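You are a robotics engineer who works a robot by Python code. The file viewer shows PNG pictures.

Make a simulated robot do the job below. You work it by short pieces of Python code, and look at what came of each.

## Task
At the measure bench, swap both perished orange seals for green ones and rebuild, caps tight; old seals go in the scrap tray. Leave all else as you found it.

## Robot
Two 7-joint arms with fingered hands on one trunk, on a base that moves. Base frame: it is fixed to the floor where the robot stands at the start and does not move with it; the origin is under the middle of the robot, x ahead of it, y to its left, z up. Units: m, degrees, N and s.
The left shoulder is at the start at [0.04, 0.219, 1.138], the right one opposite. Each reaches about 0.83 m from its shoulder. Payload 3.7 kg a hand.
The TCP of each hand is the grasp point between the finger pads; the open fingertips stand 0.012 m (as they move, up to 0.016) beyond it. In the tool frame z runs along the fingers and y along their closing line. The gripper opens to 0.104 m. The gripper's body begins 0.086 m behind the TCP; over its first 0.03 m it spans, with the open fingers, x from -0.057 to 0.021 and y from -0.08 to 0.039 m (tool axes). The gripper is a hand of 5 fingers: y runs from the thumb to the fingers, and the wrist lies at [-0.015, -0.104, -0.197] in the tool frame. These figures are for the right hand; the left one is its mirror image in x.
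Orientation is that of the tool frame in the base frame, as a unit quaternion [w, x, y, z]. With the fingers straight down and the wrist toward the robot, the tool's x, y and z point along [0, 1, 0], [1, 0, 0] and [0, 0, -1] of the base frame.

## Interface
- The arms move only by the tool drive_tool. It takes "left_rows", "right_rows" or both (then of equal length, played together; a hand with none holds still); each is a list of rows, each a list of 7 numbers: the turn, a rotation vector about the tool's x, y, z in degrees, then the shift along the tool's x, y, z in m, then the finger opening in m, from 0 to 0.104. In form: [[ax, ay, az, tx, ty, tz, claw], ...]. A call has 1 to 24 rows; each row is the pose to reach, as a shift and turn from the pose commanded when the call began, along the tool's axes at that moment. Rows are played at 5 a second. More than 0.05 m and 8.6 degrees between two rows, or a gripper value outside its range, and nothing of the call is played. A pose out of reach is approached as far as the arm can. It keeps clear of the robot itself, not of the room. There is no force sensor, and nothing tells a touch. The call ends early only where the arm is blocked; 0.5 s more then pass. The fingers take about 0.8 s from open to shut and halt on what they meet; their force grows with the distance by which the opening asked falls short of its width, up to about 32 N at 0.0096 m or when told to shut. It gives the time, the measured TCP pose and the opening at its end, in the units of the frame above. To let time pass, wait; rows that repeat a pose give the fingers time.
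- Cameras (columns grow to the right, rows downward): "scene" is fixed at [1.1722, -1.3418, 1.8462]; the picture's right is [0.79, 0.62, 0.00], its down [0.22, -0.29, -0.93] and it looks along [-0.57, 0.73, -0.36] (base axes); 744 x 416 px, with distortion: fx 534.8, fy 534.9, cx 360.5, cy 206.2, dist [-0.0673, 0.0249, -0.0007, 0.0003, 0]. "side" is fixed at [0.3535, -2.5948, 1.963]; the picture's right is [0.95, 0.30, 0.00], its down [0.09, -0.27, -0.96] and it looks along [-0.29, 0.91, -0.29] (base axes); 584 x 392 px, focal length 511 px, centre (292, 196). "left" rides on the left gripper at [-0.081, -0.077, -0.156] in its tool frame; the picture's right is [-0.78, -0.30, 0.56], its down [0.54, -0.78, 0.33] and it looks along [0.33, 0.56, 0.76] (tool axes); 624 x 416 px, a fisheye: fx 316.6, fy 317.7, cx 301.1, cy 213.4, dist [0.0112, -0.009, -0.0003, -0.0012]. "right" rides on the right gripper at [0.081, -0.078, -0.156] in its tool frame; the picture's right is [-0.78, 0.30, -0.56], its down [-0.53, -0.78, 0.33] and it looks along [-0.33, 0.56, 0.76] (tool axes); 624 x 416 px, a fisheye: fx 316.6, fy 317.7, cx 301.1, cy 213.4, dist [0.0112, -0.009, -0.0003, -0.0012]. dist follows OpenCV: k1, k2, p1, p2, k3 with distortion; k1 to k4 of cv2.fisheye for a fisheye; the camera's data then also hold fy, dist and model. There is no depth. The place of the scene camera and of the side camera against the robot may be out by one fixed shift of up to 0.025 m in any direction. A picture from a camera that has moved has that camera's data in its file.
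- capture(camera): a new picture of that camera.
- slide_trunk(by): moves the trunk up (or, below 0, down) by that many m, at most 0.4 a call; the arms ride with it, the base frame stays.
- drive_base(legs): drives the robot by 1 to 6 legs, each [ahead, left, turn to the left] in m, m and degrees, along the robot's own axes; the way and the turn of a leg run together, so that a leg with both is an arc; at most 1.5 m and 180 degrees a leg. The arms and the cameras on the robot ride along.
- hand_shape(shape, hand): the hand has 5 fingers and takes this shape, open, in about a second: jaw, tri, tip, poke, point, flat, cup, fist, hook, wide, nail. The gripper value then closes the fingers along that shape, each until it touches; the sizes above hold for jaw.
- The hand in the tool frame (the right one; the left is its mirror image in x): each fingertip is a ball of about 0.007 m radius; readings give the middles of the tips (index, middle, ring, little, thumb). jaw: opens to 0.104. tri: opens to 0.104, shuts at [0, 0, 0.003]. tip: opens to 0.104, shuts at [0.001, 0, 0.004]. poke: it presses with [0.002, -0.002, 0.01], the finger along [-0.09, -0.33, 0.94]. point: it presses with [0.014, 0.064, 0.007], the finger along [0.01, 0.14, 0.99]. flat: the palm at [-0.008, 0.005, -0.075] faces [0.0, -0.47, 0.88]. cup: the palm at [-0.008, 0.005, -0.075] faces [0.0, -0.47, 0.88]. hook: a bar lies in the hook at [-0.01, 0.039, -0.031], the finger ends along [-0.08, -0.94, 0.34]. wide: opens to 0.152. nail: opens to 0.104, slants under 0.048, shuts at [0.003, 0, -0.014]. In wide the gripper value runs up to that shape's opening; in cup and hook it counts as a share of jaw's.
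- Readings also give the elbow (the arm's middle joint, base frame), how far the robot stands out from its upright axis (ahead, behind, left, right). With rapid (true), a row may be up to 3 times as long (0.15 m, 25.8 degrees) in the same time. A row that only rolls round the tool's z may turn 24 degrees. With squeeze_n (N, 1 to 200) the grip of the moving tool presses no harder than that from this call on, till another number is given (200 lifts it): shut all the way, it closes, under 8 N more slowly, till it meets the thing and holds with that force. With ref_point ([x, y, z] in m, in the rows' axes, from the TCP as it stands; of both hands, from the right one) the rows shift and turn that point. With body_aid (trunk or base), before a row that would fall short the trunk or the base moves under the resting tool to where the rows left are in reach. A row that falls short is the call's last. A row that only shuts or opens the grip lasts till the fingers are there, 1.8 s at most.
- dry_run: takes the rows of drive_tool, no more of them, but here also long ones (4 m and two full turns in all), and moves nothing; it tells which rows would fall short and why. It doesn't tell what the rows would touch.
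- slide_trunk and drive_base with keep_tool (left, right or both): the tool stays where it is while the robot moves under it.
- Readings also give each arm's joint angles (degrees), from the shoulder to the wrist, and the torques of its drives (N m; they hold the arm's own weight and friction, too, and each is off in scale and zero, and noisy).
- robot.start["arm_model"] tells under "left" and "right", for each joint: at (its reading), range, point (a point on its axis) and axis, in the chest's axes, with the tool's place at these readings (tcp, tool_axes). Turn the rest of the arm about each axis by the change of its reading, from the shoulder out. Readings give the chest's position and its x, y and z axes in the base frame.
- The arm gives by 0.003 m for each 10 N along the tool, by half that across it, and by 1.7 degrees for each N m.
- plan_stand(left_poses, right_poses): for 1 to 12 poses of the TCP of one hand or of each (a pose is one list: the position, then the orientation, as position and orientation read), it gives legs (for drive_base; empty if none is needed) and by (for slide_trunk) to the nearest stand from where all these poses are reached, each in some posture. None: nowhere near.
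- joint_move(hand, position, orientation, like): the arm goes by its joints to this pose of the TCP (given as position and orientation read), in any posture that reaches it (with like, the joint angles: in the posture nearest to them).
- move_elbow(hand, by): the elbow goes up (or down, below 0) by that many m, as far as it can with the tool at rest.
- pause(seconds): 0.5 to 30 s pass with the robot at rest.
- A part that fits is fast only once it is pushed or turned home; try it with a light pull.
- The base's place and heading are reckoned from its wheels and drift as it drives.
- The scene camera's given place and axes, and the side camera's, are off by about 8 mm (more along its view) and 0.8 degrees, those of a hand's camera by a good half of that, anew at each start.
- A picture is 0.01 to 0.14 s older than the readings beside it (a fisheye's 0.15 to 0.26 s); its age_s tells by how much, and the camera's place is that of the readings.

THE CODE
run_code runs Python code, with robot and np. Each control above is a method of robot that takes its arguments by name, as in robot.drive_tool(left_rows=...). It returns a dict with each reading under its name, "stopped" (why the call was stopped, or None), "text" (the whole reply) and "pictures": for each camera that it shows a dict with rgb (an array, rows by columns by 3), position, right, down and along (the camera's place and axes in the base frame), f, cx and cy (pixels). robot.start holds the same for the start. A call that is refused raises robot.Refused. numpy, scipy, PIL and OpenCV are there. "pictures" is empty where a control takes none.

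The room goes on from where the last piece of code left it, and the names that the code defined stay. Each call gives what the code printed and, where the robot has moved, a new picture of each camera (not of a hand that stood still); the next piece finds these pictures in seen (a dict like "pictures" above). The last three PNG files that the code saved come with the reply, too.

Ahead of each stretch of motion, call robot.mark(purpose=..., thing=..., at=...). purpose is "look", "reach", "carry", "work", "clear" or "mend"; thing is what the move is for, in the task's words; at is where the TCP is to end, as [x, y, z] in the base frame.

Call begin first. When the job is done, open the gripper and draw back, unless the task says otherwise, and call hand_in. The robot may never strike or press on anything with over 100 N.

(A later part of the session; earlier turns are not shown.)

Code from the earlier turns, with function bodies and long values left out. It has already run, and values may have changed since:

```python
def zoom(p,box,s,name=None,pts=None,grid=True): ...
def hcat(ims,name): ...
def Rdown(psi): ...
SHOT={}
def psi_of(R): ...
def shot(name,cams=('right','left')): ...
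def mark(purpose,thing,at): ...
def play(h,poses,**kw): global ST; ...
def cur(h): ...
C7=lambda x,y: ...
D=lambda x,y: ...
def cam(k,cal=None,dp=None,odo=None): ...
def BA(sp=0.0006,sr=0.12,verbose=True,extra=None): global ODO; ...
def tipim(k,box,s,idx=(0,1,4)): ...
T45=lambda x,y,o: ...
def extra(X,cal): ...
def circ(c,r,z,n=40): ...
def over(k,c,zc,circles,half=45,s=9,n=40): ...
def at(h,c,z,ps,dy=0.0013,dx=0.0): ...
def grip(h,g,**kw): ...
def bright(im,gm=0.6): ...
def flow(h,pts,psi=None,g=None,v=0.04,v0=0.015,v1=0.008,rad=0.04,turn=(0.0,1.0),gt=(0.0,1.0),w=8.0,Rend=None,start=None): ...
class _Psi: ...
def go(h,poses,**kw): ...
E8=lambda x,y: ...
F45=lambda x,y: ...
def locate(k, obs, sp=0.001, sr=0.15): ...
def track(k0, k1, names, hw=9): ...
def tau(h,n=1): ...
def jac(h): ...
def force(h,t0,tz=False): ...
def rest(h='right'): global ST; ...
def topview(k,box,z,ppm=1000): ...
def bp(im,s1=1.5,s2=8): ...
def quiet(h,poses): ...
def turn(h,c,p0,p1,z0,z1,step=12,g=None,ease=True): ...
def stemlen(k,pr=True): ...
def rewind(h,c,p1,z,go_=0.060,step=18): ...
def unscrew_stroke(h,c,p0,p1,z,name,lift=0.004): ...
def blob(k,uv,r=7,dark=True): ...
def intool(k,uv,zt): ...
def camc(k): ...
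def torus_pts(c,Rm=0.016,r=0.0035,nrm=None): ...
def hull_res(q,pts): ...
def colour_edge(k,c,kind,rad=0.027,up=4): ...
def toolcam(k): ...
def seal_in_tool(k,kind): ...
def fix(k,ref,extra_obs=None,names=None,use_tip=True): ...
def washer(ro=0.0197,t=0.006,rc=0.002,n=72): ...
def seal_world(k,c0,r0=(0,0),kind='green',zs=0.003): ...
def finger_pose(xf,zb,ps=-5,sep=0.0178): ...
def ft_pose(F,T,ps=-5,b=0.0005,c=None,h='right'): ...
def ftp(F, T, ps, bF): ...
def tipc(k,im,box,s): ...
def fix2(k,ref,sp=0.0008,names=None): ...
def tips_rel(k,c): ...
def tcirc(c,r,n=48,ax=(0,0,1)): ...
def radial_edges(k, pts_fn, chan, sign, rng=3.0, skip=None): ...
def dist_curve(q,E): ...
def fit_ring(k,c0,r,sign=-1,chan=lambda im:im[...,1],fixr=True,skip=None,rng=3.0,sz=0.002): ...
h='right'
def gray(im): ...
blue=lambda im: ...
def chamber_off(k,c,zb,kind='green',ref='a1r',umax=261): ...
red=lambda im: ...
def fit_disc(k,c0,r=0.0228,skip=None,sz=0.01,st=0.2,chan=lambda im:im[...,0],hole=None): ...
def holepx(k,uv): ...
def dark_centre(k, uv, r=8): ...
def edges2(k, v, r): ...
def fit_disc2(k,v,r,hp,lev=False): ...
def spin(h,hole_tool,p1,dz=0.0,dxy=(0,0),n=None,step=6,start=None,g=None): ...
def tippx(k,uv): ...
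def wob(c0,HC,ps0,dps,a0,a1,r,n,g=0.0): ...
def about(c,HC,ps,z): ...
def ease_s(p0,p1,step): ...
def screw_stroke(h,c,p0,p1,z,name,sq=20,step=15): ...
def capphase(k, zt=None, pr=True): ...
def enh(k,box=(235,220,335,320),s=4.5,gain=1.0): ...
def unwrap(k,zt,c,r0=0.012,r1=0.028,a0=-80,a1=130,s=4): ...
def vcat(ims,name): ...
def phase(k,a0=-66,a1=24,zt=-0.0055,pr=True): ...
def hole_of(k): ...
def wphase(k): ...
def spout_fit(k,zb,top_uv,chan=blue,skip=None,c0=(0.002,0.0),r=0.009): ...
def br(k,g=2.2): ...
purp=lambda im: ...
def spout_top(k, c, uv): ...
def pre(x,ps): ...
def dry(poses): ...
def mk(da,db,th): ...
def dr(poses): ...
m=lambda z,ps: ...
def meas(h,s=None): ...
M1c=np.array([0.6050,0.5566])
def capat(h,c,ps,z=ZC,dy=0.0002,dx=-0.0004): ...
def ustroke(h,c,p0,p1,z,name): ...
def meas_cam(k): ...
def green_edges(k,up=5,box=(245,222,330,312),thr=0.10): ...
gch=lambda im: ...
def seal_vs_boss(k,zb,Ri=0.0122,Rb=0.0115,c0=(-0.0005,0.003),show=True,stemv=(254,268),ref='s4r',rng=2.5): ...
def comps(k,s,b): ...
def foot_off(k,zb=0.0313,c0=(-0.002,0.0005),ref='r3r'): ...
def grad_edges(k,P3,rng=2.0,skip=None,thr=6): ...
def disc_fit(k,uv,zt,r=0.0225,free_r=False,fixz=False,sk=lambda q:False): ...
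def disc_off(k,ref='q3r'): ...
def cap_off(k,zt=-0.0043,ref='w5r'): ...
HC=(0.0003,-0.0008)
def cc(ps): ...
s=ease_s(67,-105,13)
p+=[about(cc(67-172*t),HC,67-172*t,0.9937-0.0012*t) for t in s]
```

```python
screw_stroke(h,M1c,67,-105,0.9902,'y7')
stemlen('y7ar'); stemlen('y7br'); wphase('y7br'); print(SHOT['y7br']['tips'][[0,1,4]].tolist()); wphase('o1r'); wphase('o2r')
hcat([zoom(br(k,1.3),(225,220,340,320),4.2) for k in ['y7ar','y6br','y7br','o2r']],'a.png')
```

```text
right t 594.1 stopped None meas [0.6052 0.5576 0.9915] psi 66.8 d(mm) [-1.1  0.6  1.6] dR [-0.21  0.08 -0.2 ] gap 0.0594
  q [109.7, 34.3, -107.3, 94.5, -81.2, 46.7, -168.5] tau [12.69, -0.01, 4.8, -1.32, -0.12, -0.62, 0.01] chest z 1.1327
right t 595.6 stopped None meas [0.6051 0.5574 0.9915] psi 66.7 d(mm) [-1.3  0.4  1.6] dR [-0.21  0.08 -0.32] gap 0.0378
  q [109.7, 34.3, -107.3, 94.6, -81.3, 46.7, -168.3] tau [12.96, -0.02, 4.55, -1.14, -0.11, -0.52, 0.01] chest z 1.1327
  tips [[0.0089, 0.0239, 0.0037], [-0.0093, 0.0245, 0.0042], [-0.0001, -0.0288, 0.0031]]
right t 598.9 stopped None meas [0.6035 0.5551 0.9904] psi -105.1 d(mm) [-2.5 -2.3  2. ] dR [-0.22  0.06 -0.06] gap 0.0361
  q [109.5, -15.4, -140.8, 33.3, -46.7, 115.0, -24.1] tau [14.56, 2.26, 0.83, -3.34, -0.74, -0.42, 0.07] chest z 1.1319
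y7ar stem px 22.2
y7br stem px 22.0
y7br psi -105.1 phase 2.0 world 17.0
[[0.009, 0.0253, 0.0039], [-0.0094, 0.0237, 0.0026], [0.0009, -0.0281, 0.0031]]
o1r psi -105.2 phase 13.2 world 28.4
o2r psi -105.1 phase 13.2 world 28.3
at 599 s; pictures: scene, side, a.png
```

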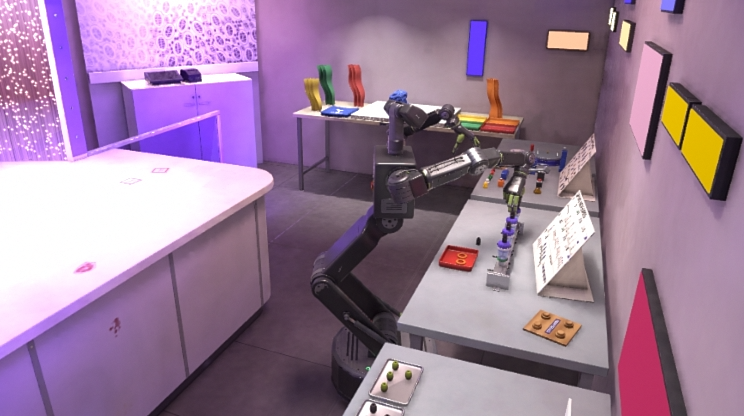

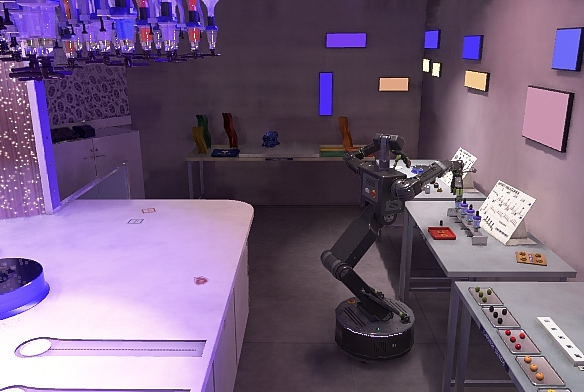

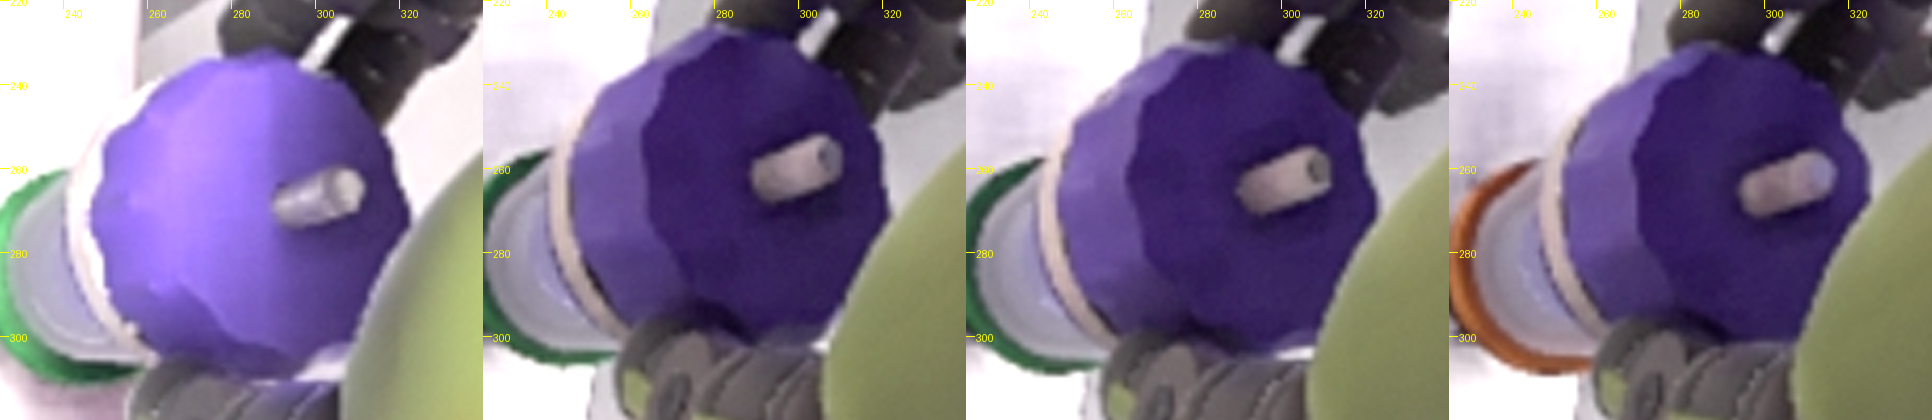

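```python
def sig(k):
    wphase(k); print('   tips',SHOT[k]['tips'][[0,1,4]].tolist(),'j7',tau(h)[6]); stemlen(k)
z=0.9898
go(h,rewind(h,M1c,25,z)); grip(h,0.0,squeeze_n=22); shot('y8a',[h])
go(h,turn(h,M1c,25,-45,z-0.0005,z-0.0008,step=12)); shot('y8b',[h]); sig('y8br')
hcat([zoom(br(k,1.3),(225,220,340,320),5) for k in ['y8ar','y8br']],'a.png')
```

```text
right t 602.9 stopped None meas [0.6034 0.5552 0.9898] psi 24.9 d(mm) [-2.3 -2.2  0.3] dR [-0.33  0.14 -0.09] gap 0.0602
  q [116.8, 26.4, -114.0, 101.9, -105.1, 60.9, -104.6] tau [12.16, 0.72, 4.01, -1.89, -1.04, -0.17, 0.0] chest z 1.1328
right t 604.6 stopped None meas [0.6029 0.5554 0.99  ] psi 24.9 d(mm) [-2.7 -2.1  0.5] dR [-0.33  0.14 -0.09] gap 0.0358
  q [116.8, 26.4, -114.0, 102.0, -105.1, 60.9, -104.5] tau [12.87, 0.88, 4.02, -1.8, -0.97, 0.03, -0.02] chest z 1.1328
  tips [[0.0088, 0.0232, 0.0036], [-0.009, 0.0247, 0.0044], [0.0002, -0.0274, 0.0029]]
right t 606.7 stopped None meas [0.6056 0.5554 0.9898] psi -44.9 d(mm) [-0.2 -2.4  1.1] dR [-0.17  0.2   0.07] gap 0.0348
  q [115.0, 3.9, -116.1, 77.8, -88.1, 97.5, -50.7] tau [13.52, 2.17, 3.15, -1.47, -0.46, 0.53, 0.03] chest z 1.131
y8br psi -44.9 phase 10.0 world 24.9
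   tips [[0.0088, 0.0227, 0.0027], [-0.0078, 0.0257, 0.0032], [-0.0009, -0.0246, 0.0021]] j7 0.03
y8br stem px 22.3
at 607 s; pictures: scene, right, side, a.png
```

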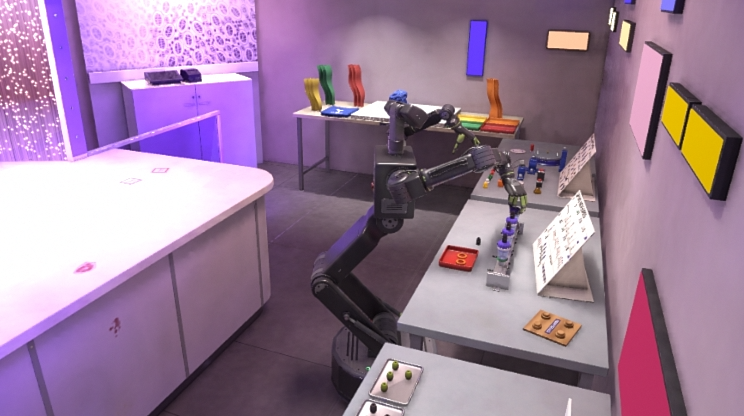

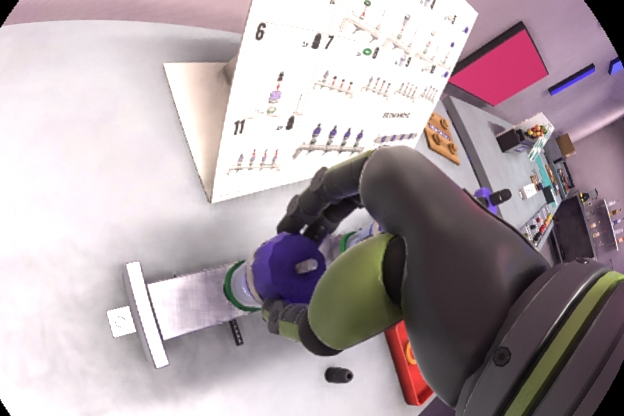

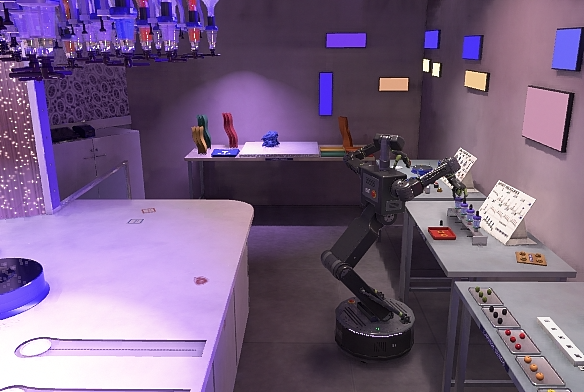

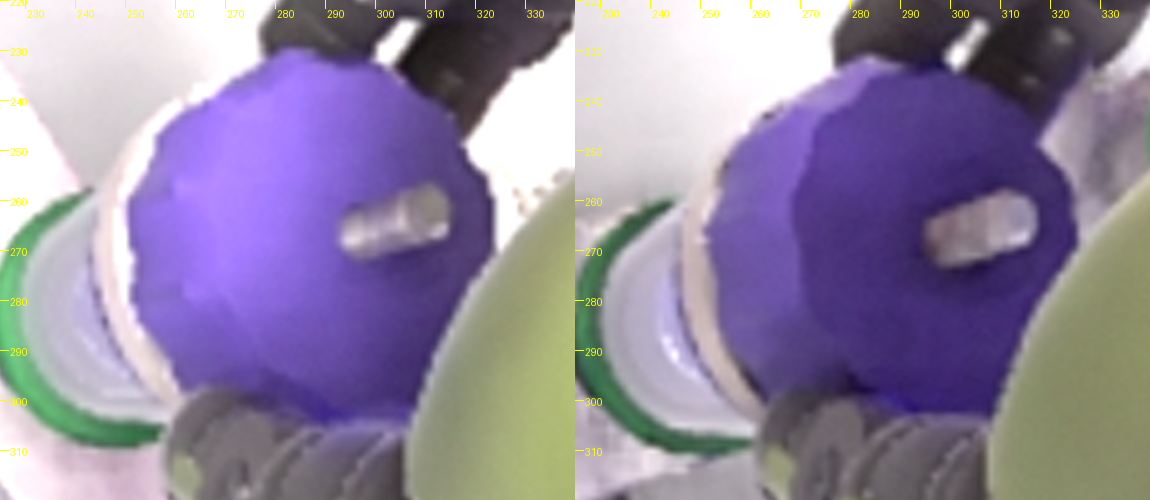

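```python
go(h,turn(h,M1c,-45,-65,z-0.0008,z-0.0008,step=7)); shot('y8c',[h]); sig('y8cr')
hcat([zoom(br(k,1.3),(225,220,340,320),5) for k in ['y8br','y8cr']],'a.png')
```

```text
right t 608.1 stopped None meas [0.6064 0.5557 0.9895] psi -64.8 d(mm) [ 0.5 -1.9  0.8] dR [-0.01  0.23  0.22] gap 0.0353
  q [112.0, -1.2, -116.3, 65.2, -81.3, 106.1, -40.0] tau [13.54, 1.92, 2.89, -1.58, -0.23, 0.53, 0.14] chest z 1.131
y8cr psi -64.8 phase 8.4 world 13.1
   tips [[0.0088, 0.0227, 0.0027], [-0.0078, 0.0257, 0.0032], [0.0, -0.0246, 0.0017]] j7 0.14
y8cr stem px 17.5
at 608 s; pictures: scene, right, side, a.png
```

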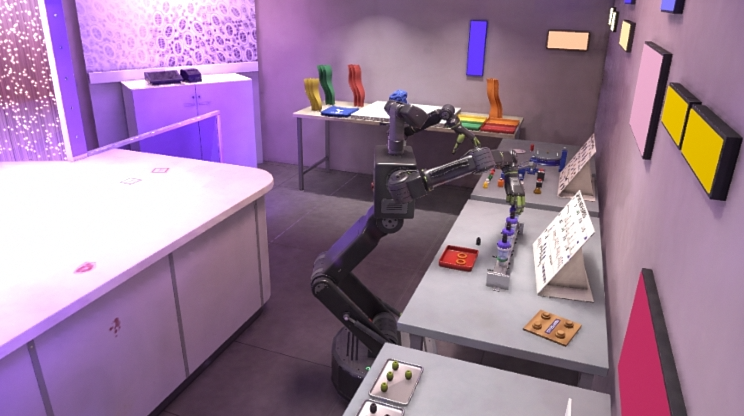

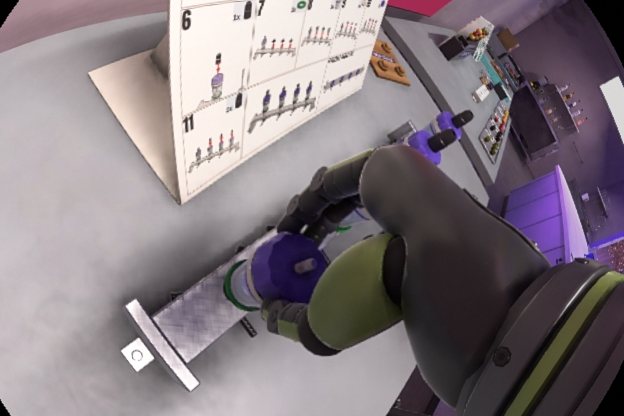

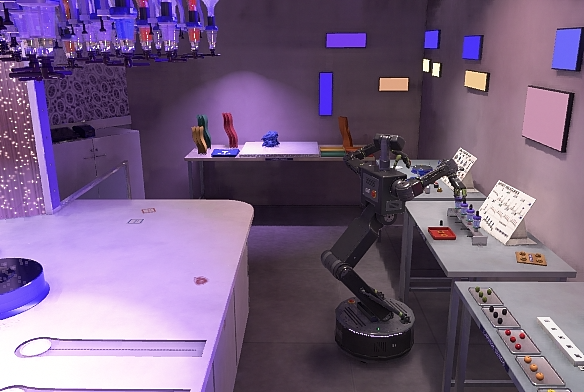

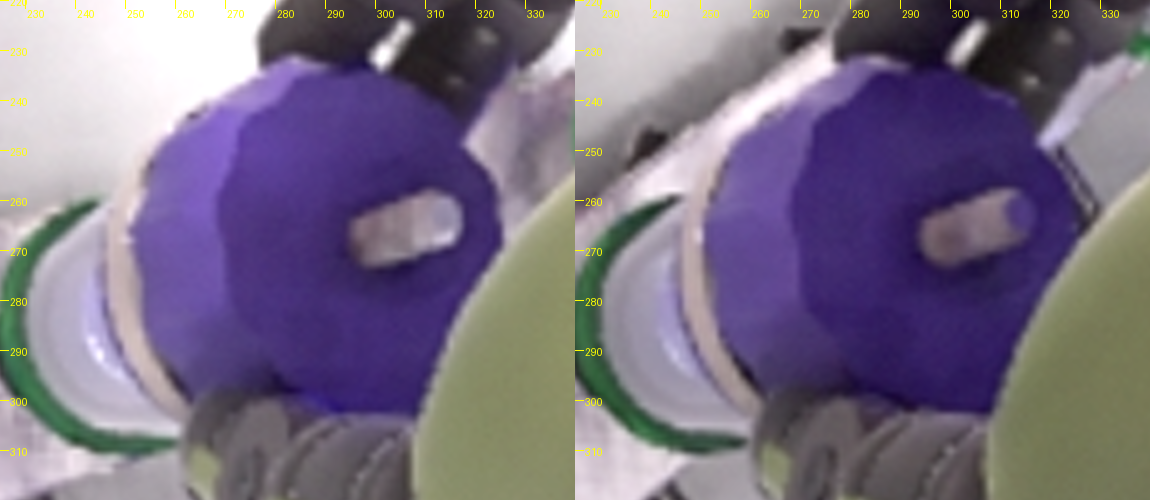

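```python
go(h,turn(h,M1c,-65,-85,z-0.0008,z-0.0008,step=7)); shot('y8d',[h]); sig('y8dr')
hcat([zoom(br(k,1.3),(225,220,340,320),5) for k in ['y8cr','y8dr']],'a.png')
```

```text
right t 609.6 stopped None meas [0.6078 0.5539 0.9908] psi -84.5 d(mm) [ 1.9 -3.6  2.1] dR [-0.33  0.15  0.48] gap 0.0313
  q [107.6, -5.8, -115.0, 50.2, -76.9, 115.1, -29.9] tau [13.67, -0.25, 3.06, -1.53, 1.13, 0.54, 0.05] chest z 1.1303
y8dr psi -84.5 phase 3.8 world 28.3
   tips [[0.009, 0.0233, 0.0047], [-0.0092, 0.0238, 0.0045], [-0.0016, -0.0238, 0.0018]] j7 0.05
y8dr stem px 17.8
at 610 s; pictures: scene, right, side, a.png
```

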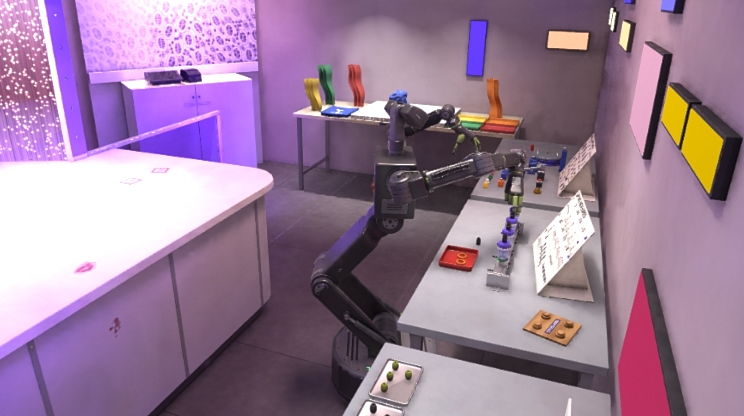

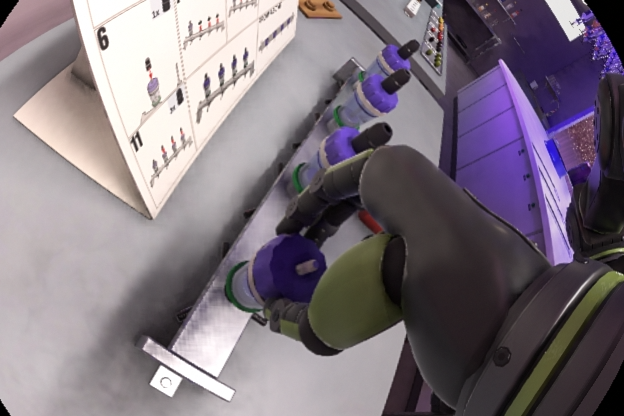

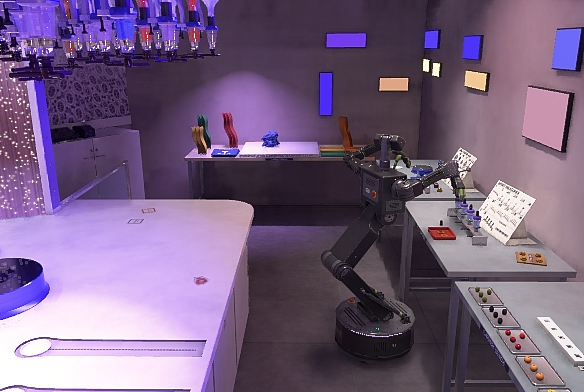

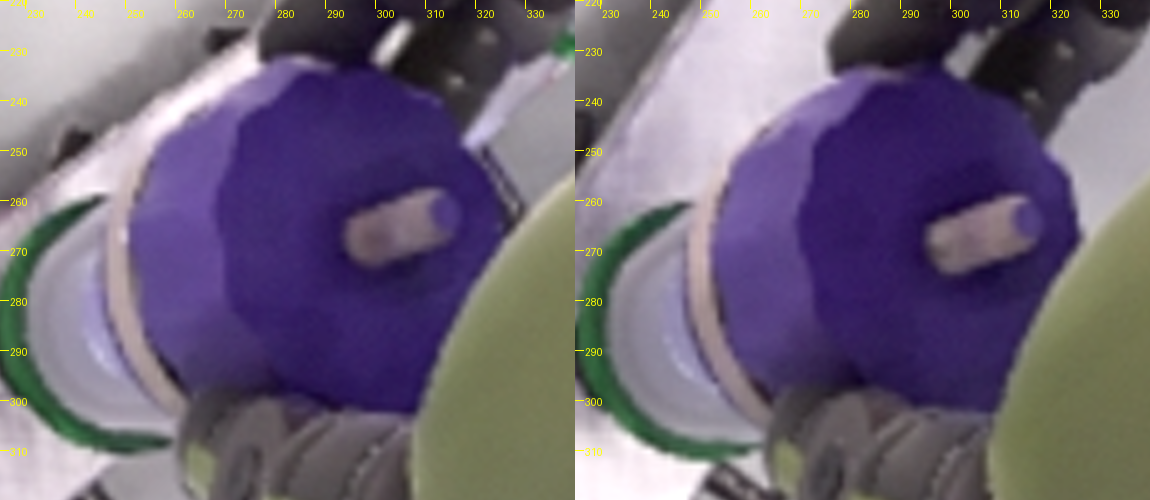

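```python
go(h,turn(h,M1c,-85,-99,z-0.0008,z-0.0008,step=7)); shot('y8e',[h]); sig('y8er')
hcat([zoom(br(k,1.3),(225,220,340,320),5) for k in ['y8dr','y8er']],'a.png')
```

```text
right t 610.8 stopped None meas [0.6086 0.5538 0.9904] psi -99.0 d(mm) [ 2.6 -3.7  1.7] dR [-0.53 -0.23  0.02] gap 0.0278
  q [108.1, -11.4, -127.3, 38.4, -61.7, 115.6, -24.5] tau [12.24, -0.31, 2.59, -0.99, 2.53, 1.01, -0.03] chest z 1.1338
y8er psi -99.0 phase 0.1 world 9.1
   tips [[0.0098, 0.0199, 0.0032], [-0.009, 0.0253, 0.004], [-0.0013, -0.0226, 0.004]] j7 -0.03
y8er stem px 18.9
at 611 s; pictures: scene, right, side, a.png
```

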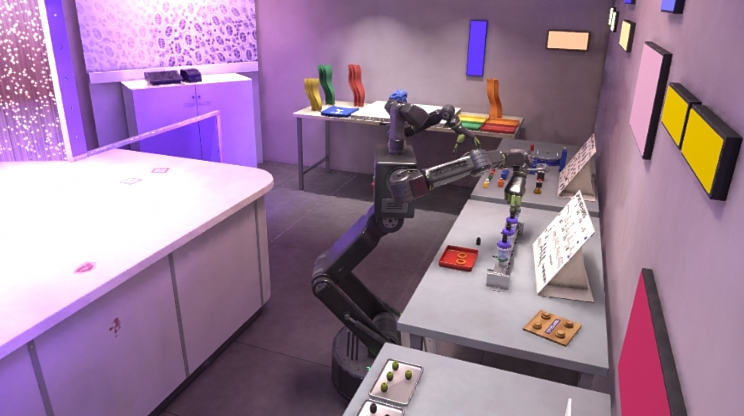

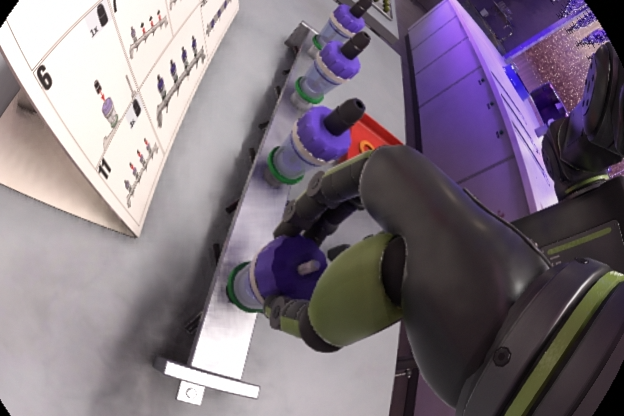

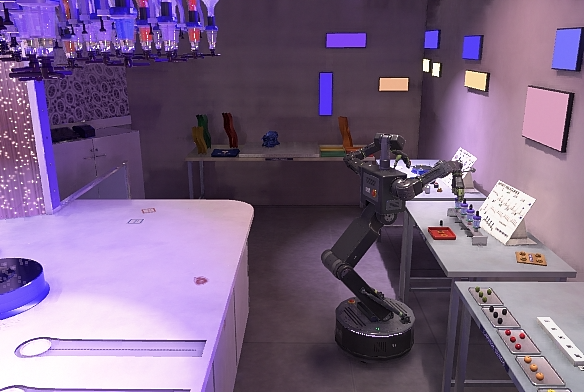

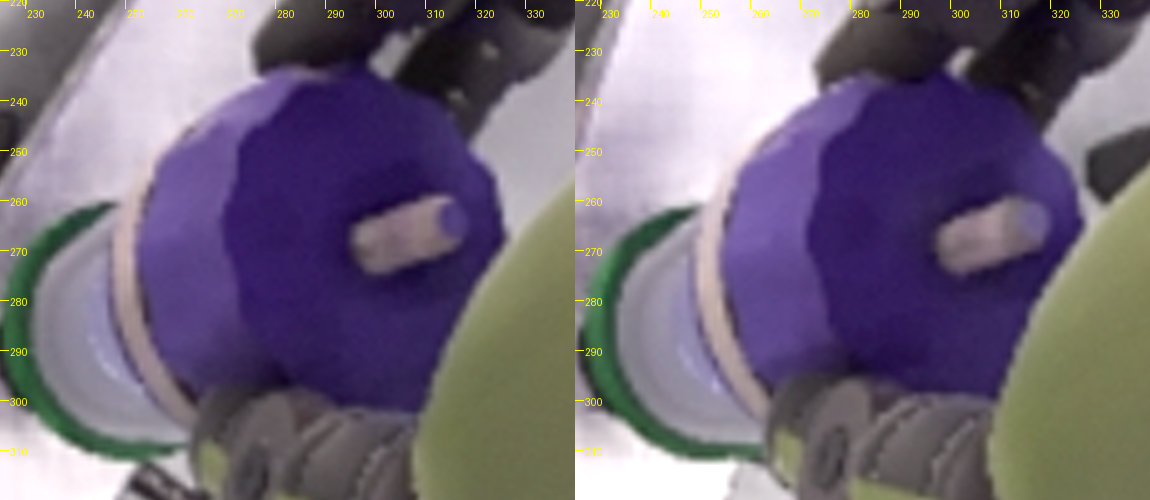

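```python
z=0.9893
go(h,rewind(h,M1c,-5,z)); shot('y9o',[h]); grip(h,0.0,squeeze_n=20); shot('y9a',[h])
go(h,turn(h,M1c,-5,-45,z-0.0004,z-0.0005,step=10)); shot('y9b',[h]); sig('y9br')
hcat([zoom(br(k,1.3),(225,220,340,320),5) for k in ['y9or','y9ar','y9br']],'a.png')
```

```text
right t 614.2 stopped None meas [0.6051 0.5572 0.99  ] psi -5.1 d(mm) [-0.3 -0.5  1. ] dR [-0.32  0.06 -0.11] gap 0.0588
  q [116.2, 16.9, -113.3, 96.3, -103.4, 79.7, -76.8] tau [12.91, 1.46, 3.8, -1.9, -1.05, 0.23, 0.08] chest z 1.1325
right t 615.7 stopped None meas [0.6054 0.5571 0.9901] psi -5.4 d(mm) [-0.  -0.6  1.1] dR [-0.22  0.13 -0.36] gap 0.0395
  q [116.2, 16.9, -113.3, 96.3, -103.3, 79.7, -76.5] tau [12.79, 0.45, 3.69, -1.52, -1.08, 0.25, 0.06] chest z 1.1325
  tips [[0.0097, 0.0245, 0.0042], [-0.0083, 0.0253, 0.0047], [0.0002, -0.0291, 0.0037]]
right t 617.4 stopped None meas [0.6071 0.5581 0.99  ] psi -44.4 d(mm) [1.3 0.4 1.5] dR [-0.17 -0.28  0.64] gap 0.0307
  q [113.3, 4.8, -113.4, 78.4, -91.0, 99.1, -50.5] tau [11.96, 1.47, 2.63, -0.86, 1.49, 1.31, -0.03] chest z 1.1332
y9br psi -44.4 phase 14.8 world 29.2
   tips [[0.0103, 0.0209, 0.0041], [-0.0069, 0.0234, 0.0041], [-0.0026, -0.0237, 0.0015]] j7 -0.03
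y9br stem px 0.0
at 617 s; pictures: scene, right, side, a.png
```

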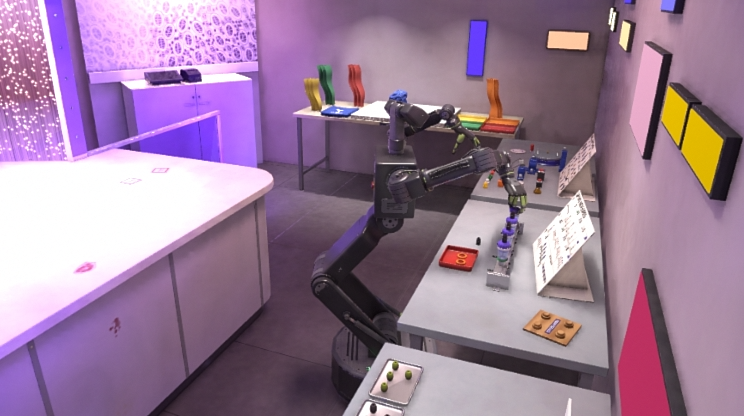

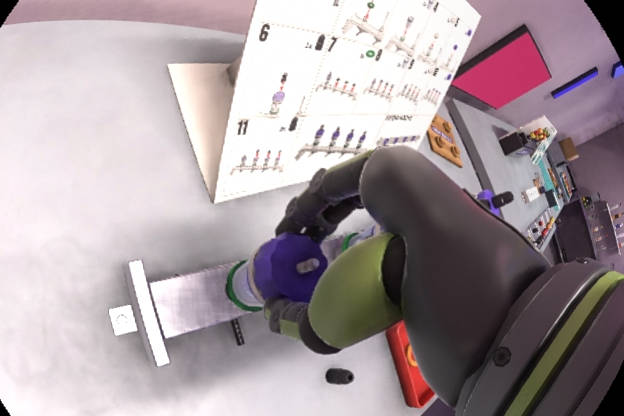

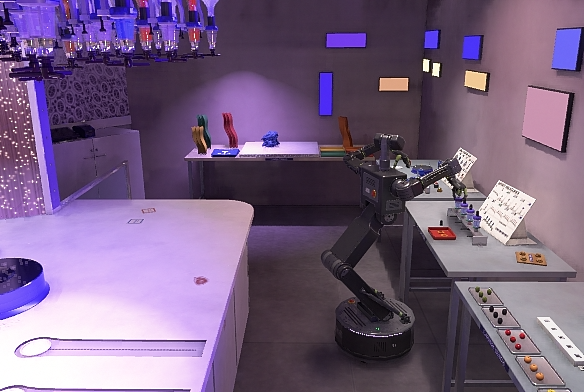

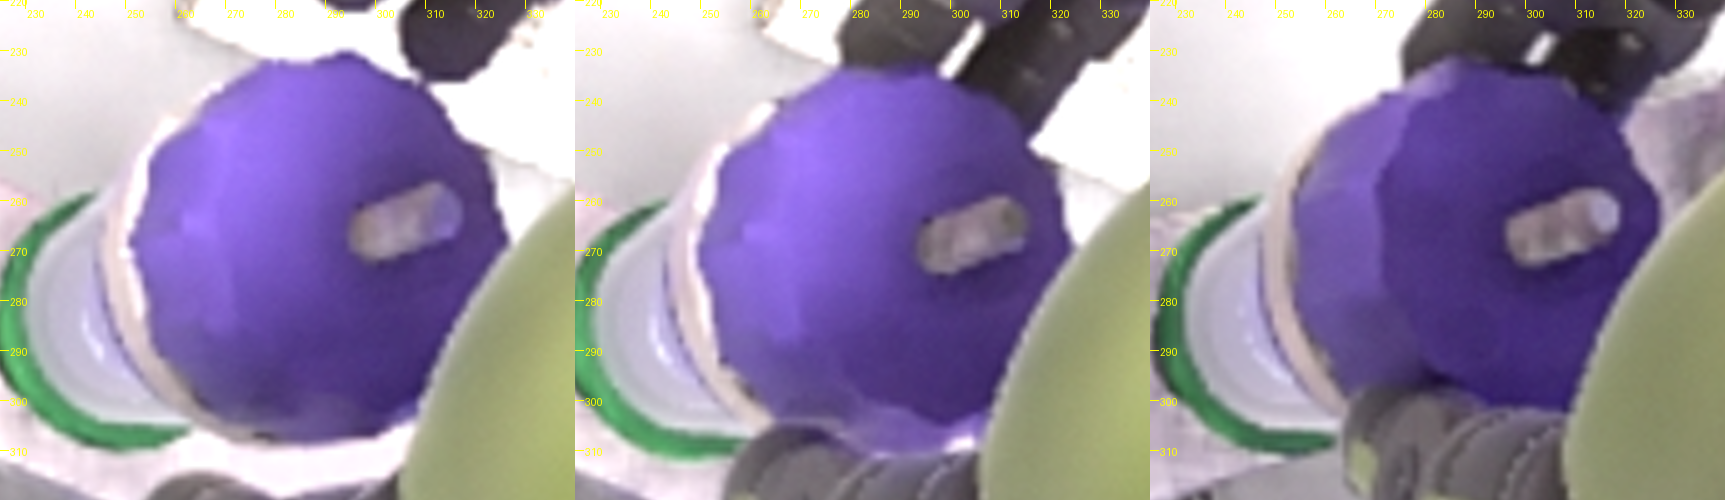

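```python
def cap_in(k):
    im=SHOT[k]['rgb'].astype(float); pur=(im[...,2]-im[...,1])/(im[...,2]+im[...,1]+1)
    m=(pur<0.22); m[:252]=0; m[279:]=0; m[:,:283]=0; m[:,312:]=0
    ys,xs=np.nonzero(m); u0=xs.min(); q=np.array([u0+4.3,ys[xs<u0+7].mean()])
    zt=SHOT[k]['meas'][0][2]-0.9962; return q,intool(k,q,zt)
for k in ['k5ar','k53r','k6or','k6ar','k60r','k61r','k7ar','k70r','k71r','k8or','k8ar','k80r','o1r','o2r','o3r','y7ar','y7br','y8ar','y8br','y8cr','y8dr','y8er','y9or','y9ar','y9br']:
    try:
        q,c=cap_in(k); print(k,round(psi_of(SHOT[k]['meas'][1]),1),q.round(1),(c*1000).round(1),(SHOT[k]['tips'][[0,1,4],:2]*1000).round(1).tolist(), 'wph %.1f'%((phase(k,pr=False)-psi_of(SHOT[k]['meas'][1]))%30))
    except Exception as e: print(k,e)
```

```text
k5ar 44.8 [295.3 262.8] [ 2.   0.5 -7.3] [[9.7, 26.0], [-10.1, 24.4], [0.8, -26.6]] wph 29.7
k53r -133.1 [296.3 264.5] [ 0.8  0.2 -6.8] [[8.9, 22.2], [-9.3, 21.8], [-4.6, -23.3]] wph 7.1
k6or -133.1 [300.3 266.4] [-1.8  0.2 -7.3] [[9.2, 36.5], [-9.4, 37.0], [0.7, -38.1]] wph 5.7
k6ar -30.3 [296.3 262.9] [ 1.7  0.5 -7.9] [[9.3, 24.9], [-9.0, 23.0], [-0.8, -26.6]] wph 4.5
k60r -51.7 [296.3 262.9] [ 1.6  0.5 -7.8] [[7.9, 25.8], [-9.8, 24.3], [-1.9, -26.3]] wph 20.8
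k61r -71.8 [295.3 261.9] [ 1.6  1.6 -6.1] [[7.3, 22.2], [-10.0, 21.4], [-3.0, -22.0]] wph 18.3
k7ar 2.0 [296.3 265.1] [ 0.5 -0.  -6.5] [[8.5, 25.5], [-11.0, 25.1], [-1.1, -26.8]] wph 5.3
k70r -42.4 [296.3 266.8] [-0.1 -0.7 -6. ] [[9.3, 19.8], [-8.8, 23.5], [-8.1, -23.2]] wph 18.8
k71r -55.3 [289.3 264.7] [ 3.1 -0.3 -3. ] [[9.3, 21.8], [-9.0, 19.8], [-3.2, -22.8]] wph 15.1
k8or -55.1 [297.3 265.9] [-0.8  0.4 -5.5] [[8.5, 34.7], [-9.0, 34.9], [0.0, -36.3]] wph 13.8
k8ar -55.1 [296.3 267.6] [-0.5 -0.8 -5.5] [[9.2, 23.7], [-8.9, 24.3], [-0.2, -27.7]] wph 13.4
k80r -74.4 [301.3 267.1] [-2.5  0.1 -7.4] [[11.2, 22.5], [-7.4, 25.8], [-6.5, -26.8]] wph 17.9
o1r -105.2 [298.3 265.3] [-1.2  1.  -5.7] [[9.4, 37.1], [-8.2, 36.8], [-0.2, -37.5]] wph 28.4
o2r -105.1 [298.3 265.8] [-1.   0.5 -6.2] [[9.7, 23.6], [-8.7, 27.4], [0.0, -25.8]] wph 28.3
o3r -89.8 [296.3 264.5] [ 0.3  0.7 -5.9] [[9.5, 25.4], [-9.4, 24.2], [4.6, -24.4]] wph 22.9
y7ar 66.7 [294.3 268.8] [ 0.  -1.8 -4.7] [[8.9, 23.9], [-9.3, 24.5], [-0.1, -28.8]] wph 13.9
y7br -105.1 [294.3 264.9] [ 1.4 -0.2 -5.8] [[9.0, 25.3], [-9.4, 23.7], [0.9, -28.1]] wph 17.0
y8ar 24.9 [297.3 266.7] [-0.6 -0.4 -6.2] [[8.8, 23.2], [-9.0, 24.7], [0.2, -27.4]] wph 6.1
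y8br -44.9 [300.3 267.7] [-2.5 -0.1 -6.4] [[8.8, 22.7], [-7.8, 25.7], [-0.9, -24.6]] wph 24.9
y8cr -64.8 [299.3 267.1] [-1.6 -0.2 -6.7] [[8.8, 22.7], [-7.8, 25.7], [0.0, -24.6]] wph 13.1
y8dr -84.5 [300.3 268.7] [-3.3 -0.1 -5.4] [[9.0, 23.3], [-9.2, 23.8], [-1.6, -23.8]] wph 28.3
y8er -99.0 [301.3 268.8] [-3.7 -0.  -5.8] [[9.8, 19.9], [-9.0, 25.3], [-1.3, -22.6]] wph 9.1
y9or -5.1 [299.3 266.6] [-1.8  0.3 -6.2] [[8.1, 38.2], [-9.6, 36.8], [0.3, -37.2]] wph 24.5
y9ar -5.4 [298.3 269.1] [-1.8 -1.3 -6.1] [[9.7, 24.5], [-8.3, 25.3], [0.2, -29.1]] wph 25.0
y9br -44.4 [301.3 267.2] [-3.1  0.7 -6.2] [[10.3, 20.9], [-6.9, 23.4], [-2.6, -23.7]] wph 29.2
at 617 s; pictures: none, as the robot has not moved
```

```python
def tn(p0,p1,z0,z1,step,g,dx=0.002):
    return [(capat(h,M1c,p0+(p1-p0)*t,z0+(z1-z0)*t,dx=dx),Rdown(p0+(p1-p0)*t),g) for t in ease_s(p0,p1,step)]
x,R,g=cur(h); z=0.9893
p=[(x,R,0.044),(x,R,0.060)]
e=ease_s(-45,-20,8)
p+=[(capat(h,M1c,-45+25*t,z,dx=-0.0004+0.0024*t),Rdown(-45+25*t),0.060) for t in e]
go(h,p); shot('z1o',[h]); print(cap_in('z1or'), (phase('z1or',pr=False)-psi_of(SHOT['z1or']['meas'][1]))%30)
```

```text
right t 620.4 stopped None meas [0.6041 0.554  0.9874] psi -20.1 d(mm) [-0.7 -1.5 -1.6] dR [-0.2   0.16 -0.13] gap 0.0592
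  q [115.2, 12.5, -113.0, 91.3, -99.6, 88.0, -65.6] tau [12.65, 1.7, 3.41, -1.98, -1.12, 0.35, 0.07] chest z 1.1332
(array([296.3   , 265.3385]), array([ 0.0016, -0.0013, -0.0088])) 13.174900539649627
at 620 s; pictures: scene, right, side
```

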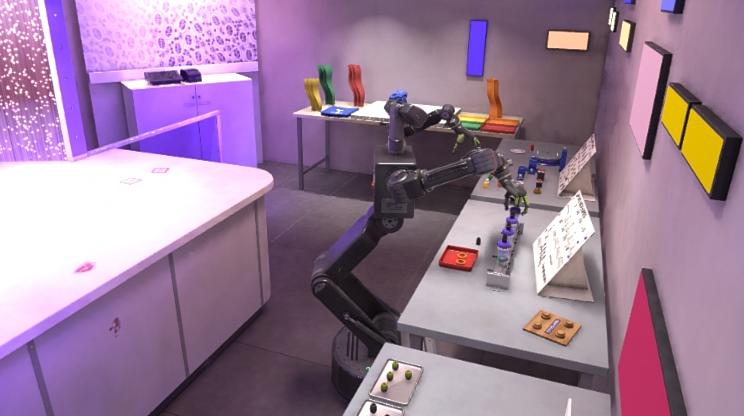

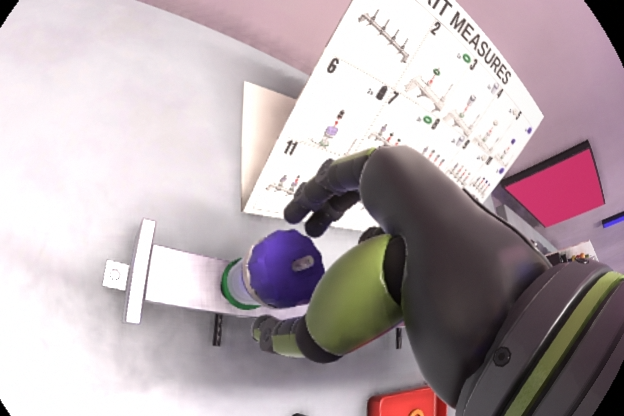

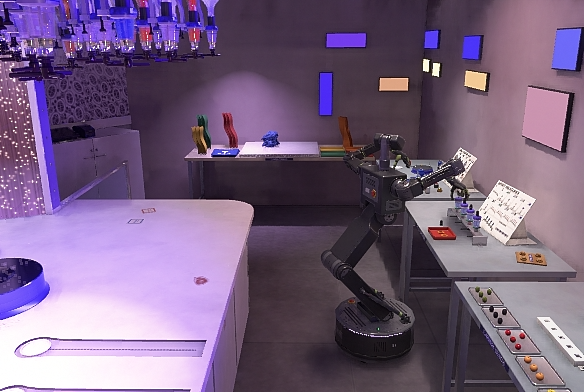

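```python
x,R,g=cur(h); play(h,[(x+[0,0,0.0012],R,0.052)]); grip(h,0.0,squeeze_n=22); shot('z1a',[h]); print(cap_in('z1ar'))
z=0.9903
go(h,tn(-20,-45,z,z,8,0.0)); shot('z1b',[h]); sig('z1br'); print(cap_in('z1br'))
hcat([zoom(br(k,1.3),(225,220,340,320),5) for k in ['y9br','z1ar','z1br']],'a.png')
```

```text
right t 621.1 stopped None meas [0.6042 0.555  0.9891] psi -20.2 d(mm) [-0.5 -0.5 -1.1] dR [-0.31  0.1  -0.21] gap 0.0469
  q [115.2, 12.5, -112.9, 91.2, -99.4, 88.1, -65.7] tau [13.47, 2.12, 3.24, -2.1, -1.76, 0.55, 0.1] chest z 1.1332
right t 622.6 stopped None meas [0.6053 0.5547 0.9886] psi -20.2 d(mm) [ 0.5 -0.8 -1.6] dR [-0.31  0.1  -0.21] gap 0.0349
  q [115.2, 12.5, -113.0, 91.2, -99.5, 88.1, -65.7] tau [13.11, 1.36, 3.96, -1.58, -0.85, 0.14, 0.05] chest z 1.1332
  tips [[0.009, 0.0238, 0.0045], [-0.0093, 0.023, 0.0043], [-0.0016, -0.0275, 0.0031]]
(array([297.3   , 266.0986]), array([ 0.0002, -0.0008, -0.0076]))
right t 624.3 stopped None meas [0.6057 0.555  0.9884] psi -44.2 d(mm) [ 1.6 -1.  -1.6] dR [-0.2  -0.17  0.8 ] gap 0.0321
  q [113.1, 5.2, -113.0, 79.2, -91.5, 99.5, -50.4] tau [13.94, 1.94, 3.82, -1.34, 0.47, 0.93, 0.35] chest z 1.1324
z1br psi -44.2 phase -5.2 world 9.0
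   tips [[0.0102, 0.0228, 0.0039], [-0.0088, 0.0244, 0.0047], [-0.0063, -0.028, 0.0025]] j7 0.35
z1br stem px 17.6
(array([299.3   , 266.6912]), array([-0.001 , -0.0005, -0.0078]))
at 624 s; pictures: scene, right, side, a.png
```

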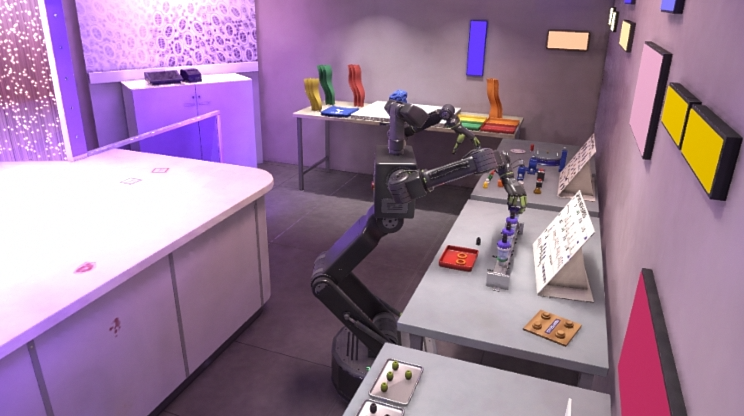

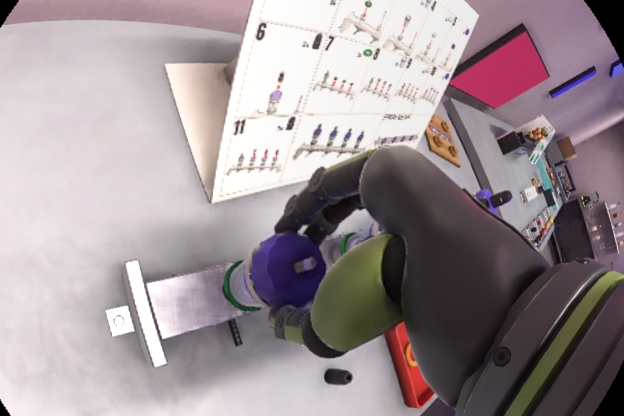

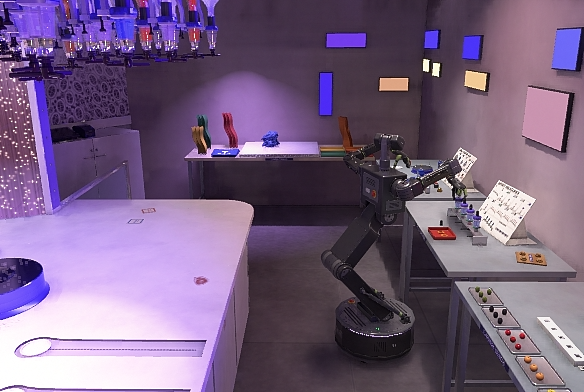

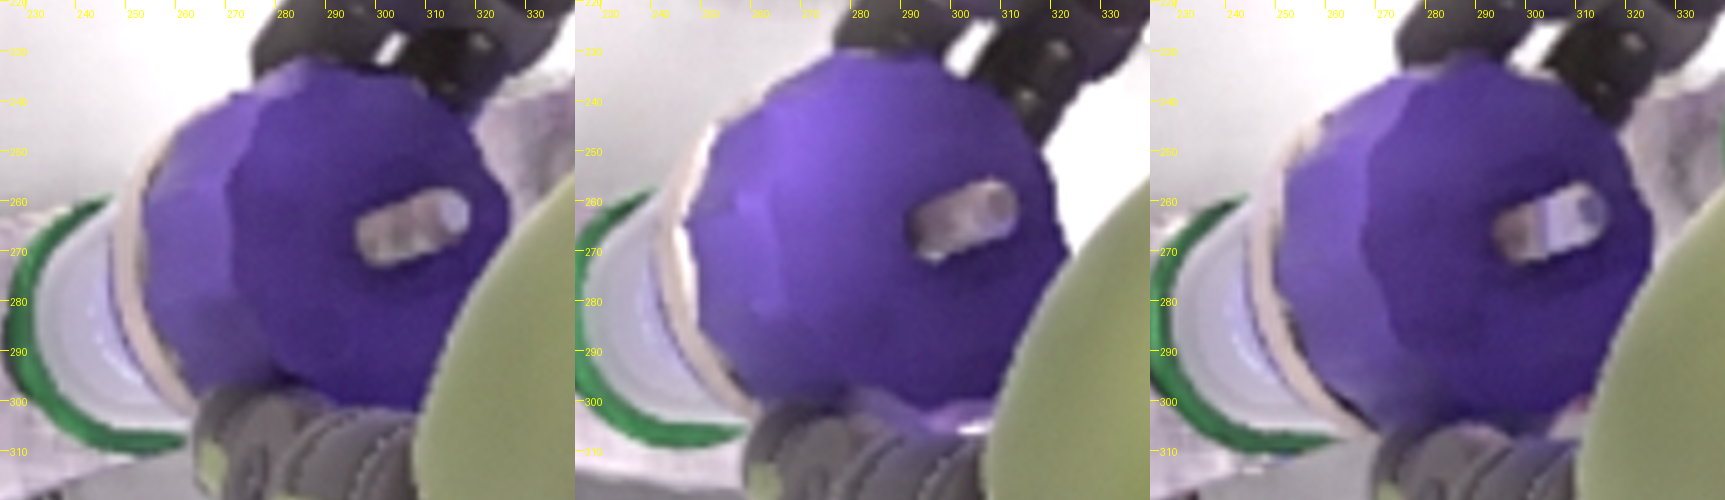

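```python
go(h,tn(-45,-55,z,z,5,0.0)); shot('z1c',[h]); sig('z1cr'); print(cap_in('z1cr'))
hcat([zoom(br(k,1.3),(225,220,340,320),5) for k in ['z1br','z1cr']],'a.png')
```

```text
right t 625.8 stopped None meas [0.6044 0.5556 0.9881] psi -53.3 d(mm) [ 0.6 -0.7 -1.9] dR [-0.34 -0.05  1.71] gap 0.0321
  q [111.9, 2.6, -113.0, 73.3, -88.2, 103.7, -45.3] tau [13.94, 0.55, 3.78, -1.88, 0.58, 0.79, 0.6] chest z 1.1324
z1cr psi -53.3 phase -2.3 world 21.0
   tips [[0.0095, 0.0238, 0.0044], [-0.0077, 0.0248, 0.0043], [-0.0029, -0.0275, 0.0028]] j7 0.6
z1cr stem px 15.3
(array([299.3   , 264.7632]), array([-0.0004,  0.0004, -0.0081]))
at 626 s; pictures: scene, right, side, a.png
```

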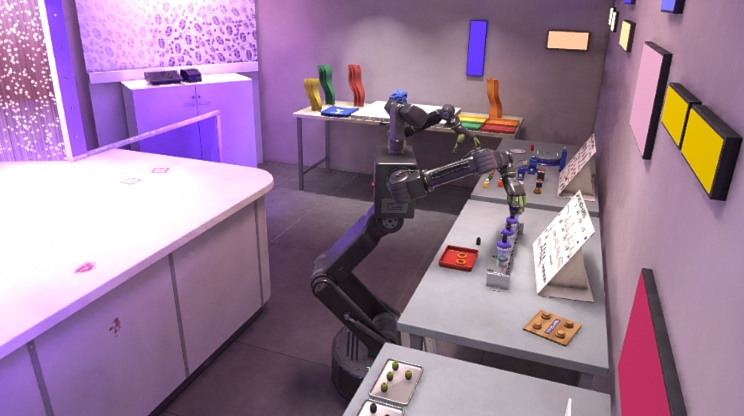

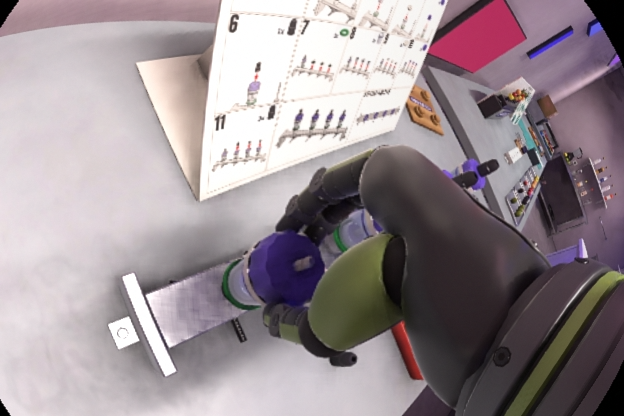

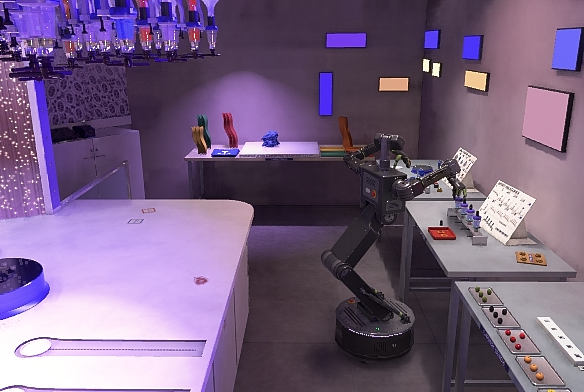

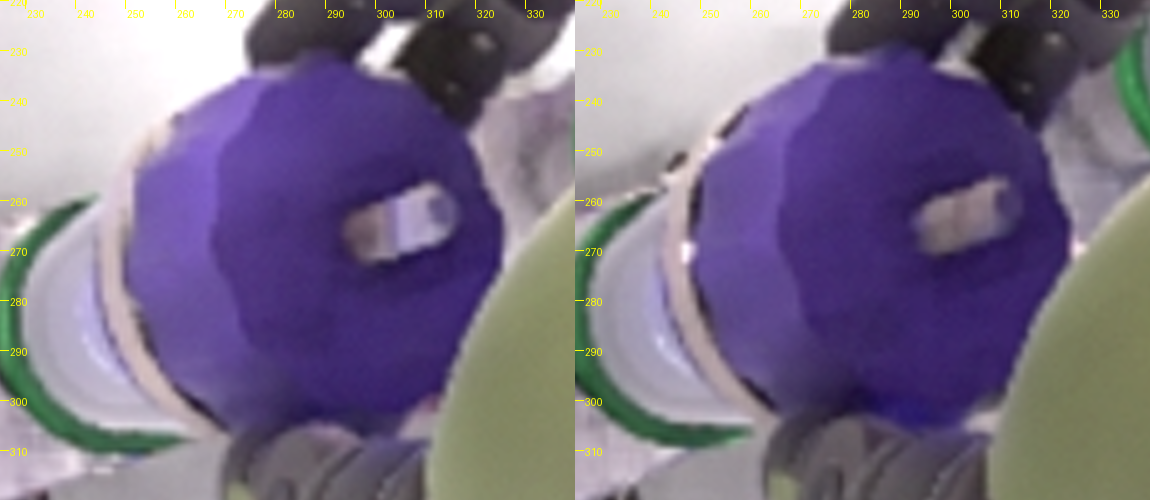

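```python
go(h,tn(-55,-63,z,z,4,0.0)); shot('z1d',[h]); sig('z1dr'); print(cap_in('z1dr'))
hcat([zoom(br(k,1.3),(225,220,340,320),5) for k in ['z1cr','z1dr']],'a.png')
```

```text
right t 627.1 stopped None meas [0.605  0.5541 0.993 ] psi -63.1 d(mm) [ 1.2 -2.5  3. ] dR [-0.11 -0.01 -0.14] gap 0.0277
  q [110.8, 0.3, -112.8, 67.0, -84.9, 107.7, -40.2] tau [11.35, -0.44, 3.15, -0.71, 1.12, 0.3, -0.21] chest z 1.1338
z1dr psi -63.1 phase -8.1 world 25.1
   tips [[0.0098, 0.0216, 0.0049], [-0.0088, 0.021, 0.004], [0.0093, -0.0226, 0.0026]] j7 -0.21
z1dr stem px 22.5
(array([293.3   , 266.7647]), array([ 0.0003, -0.0002, -0.0032]))
at 627 s; pictures: scene, right, side, a.png
```

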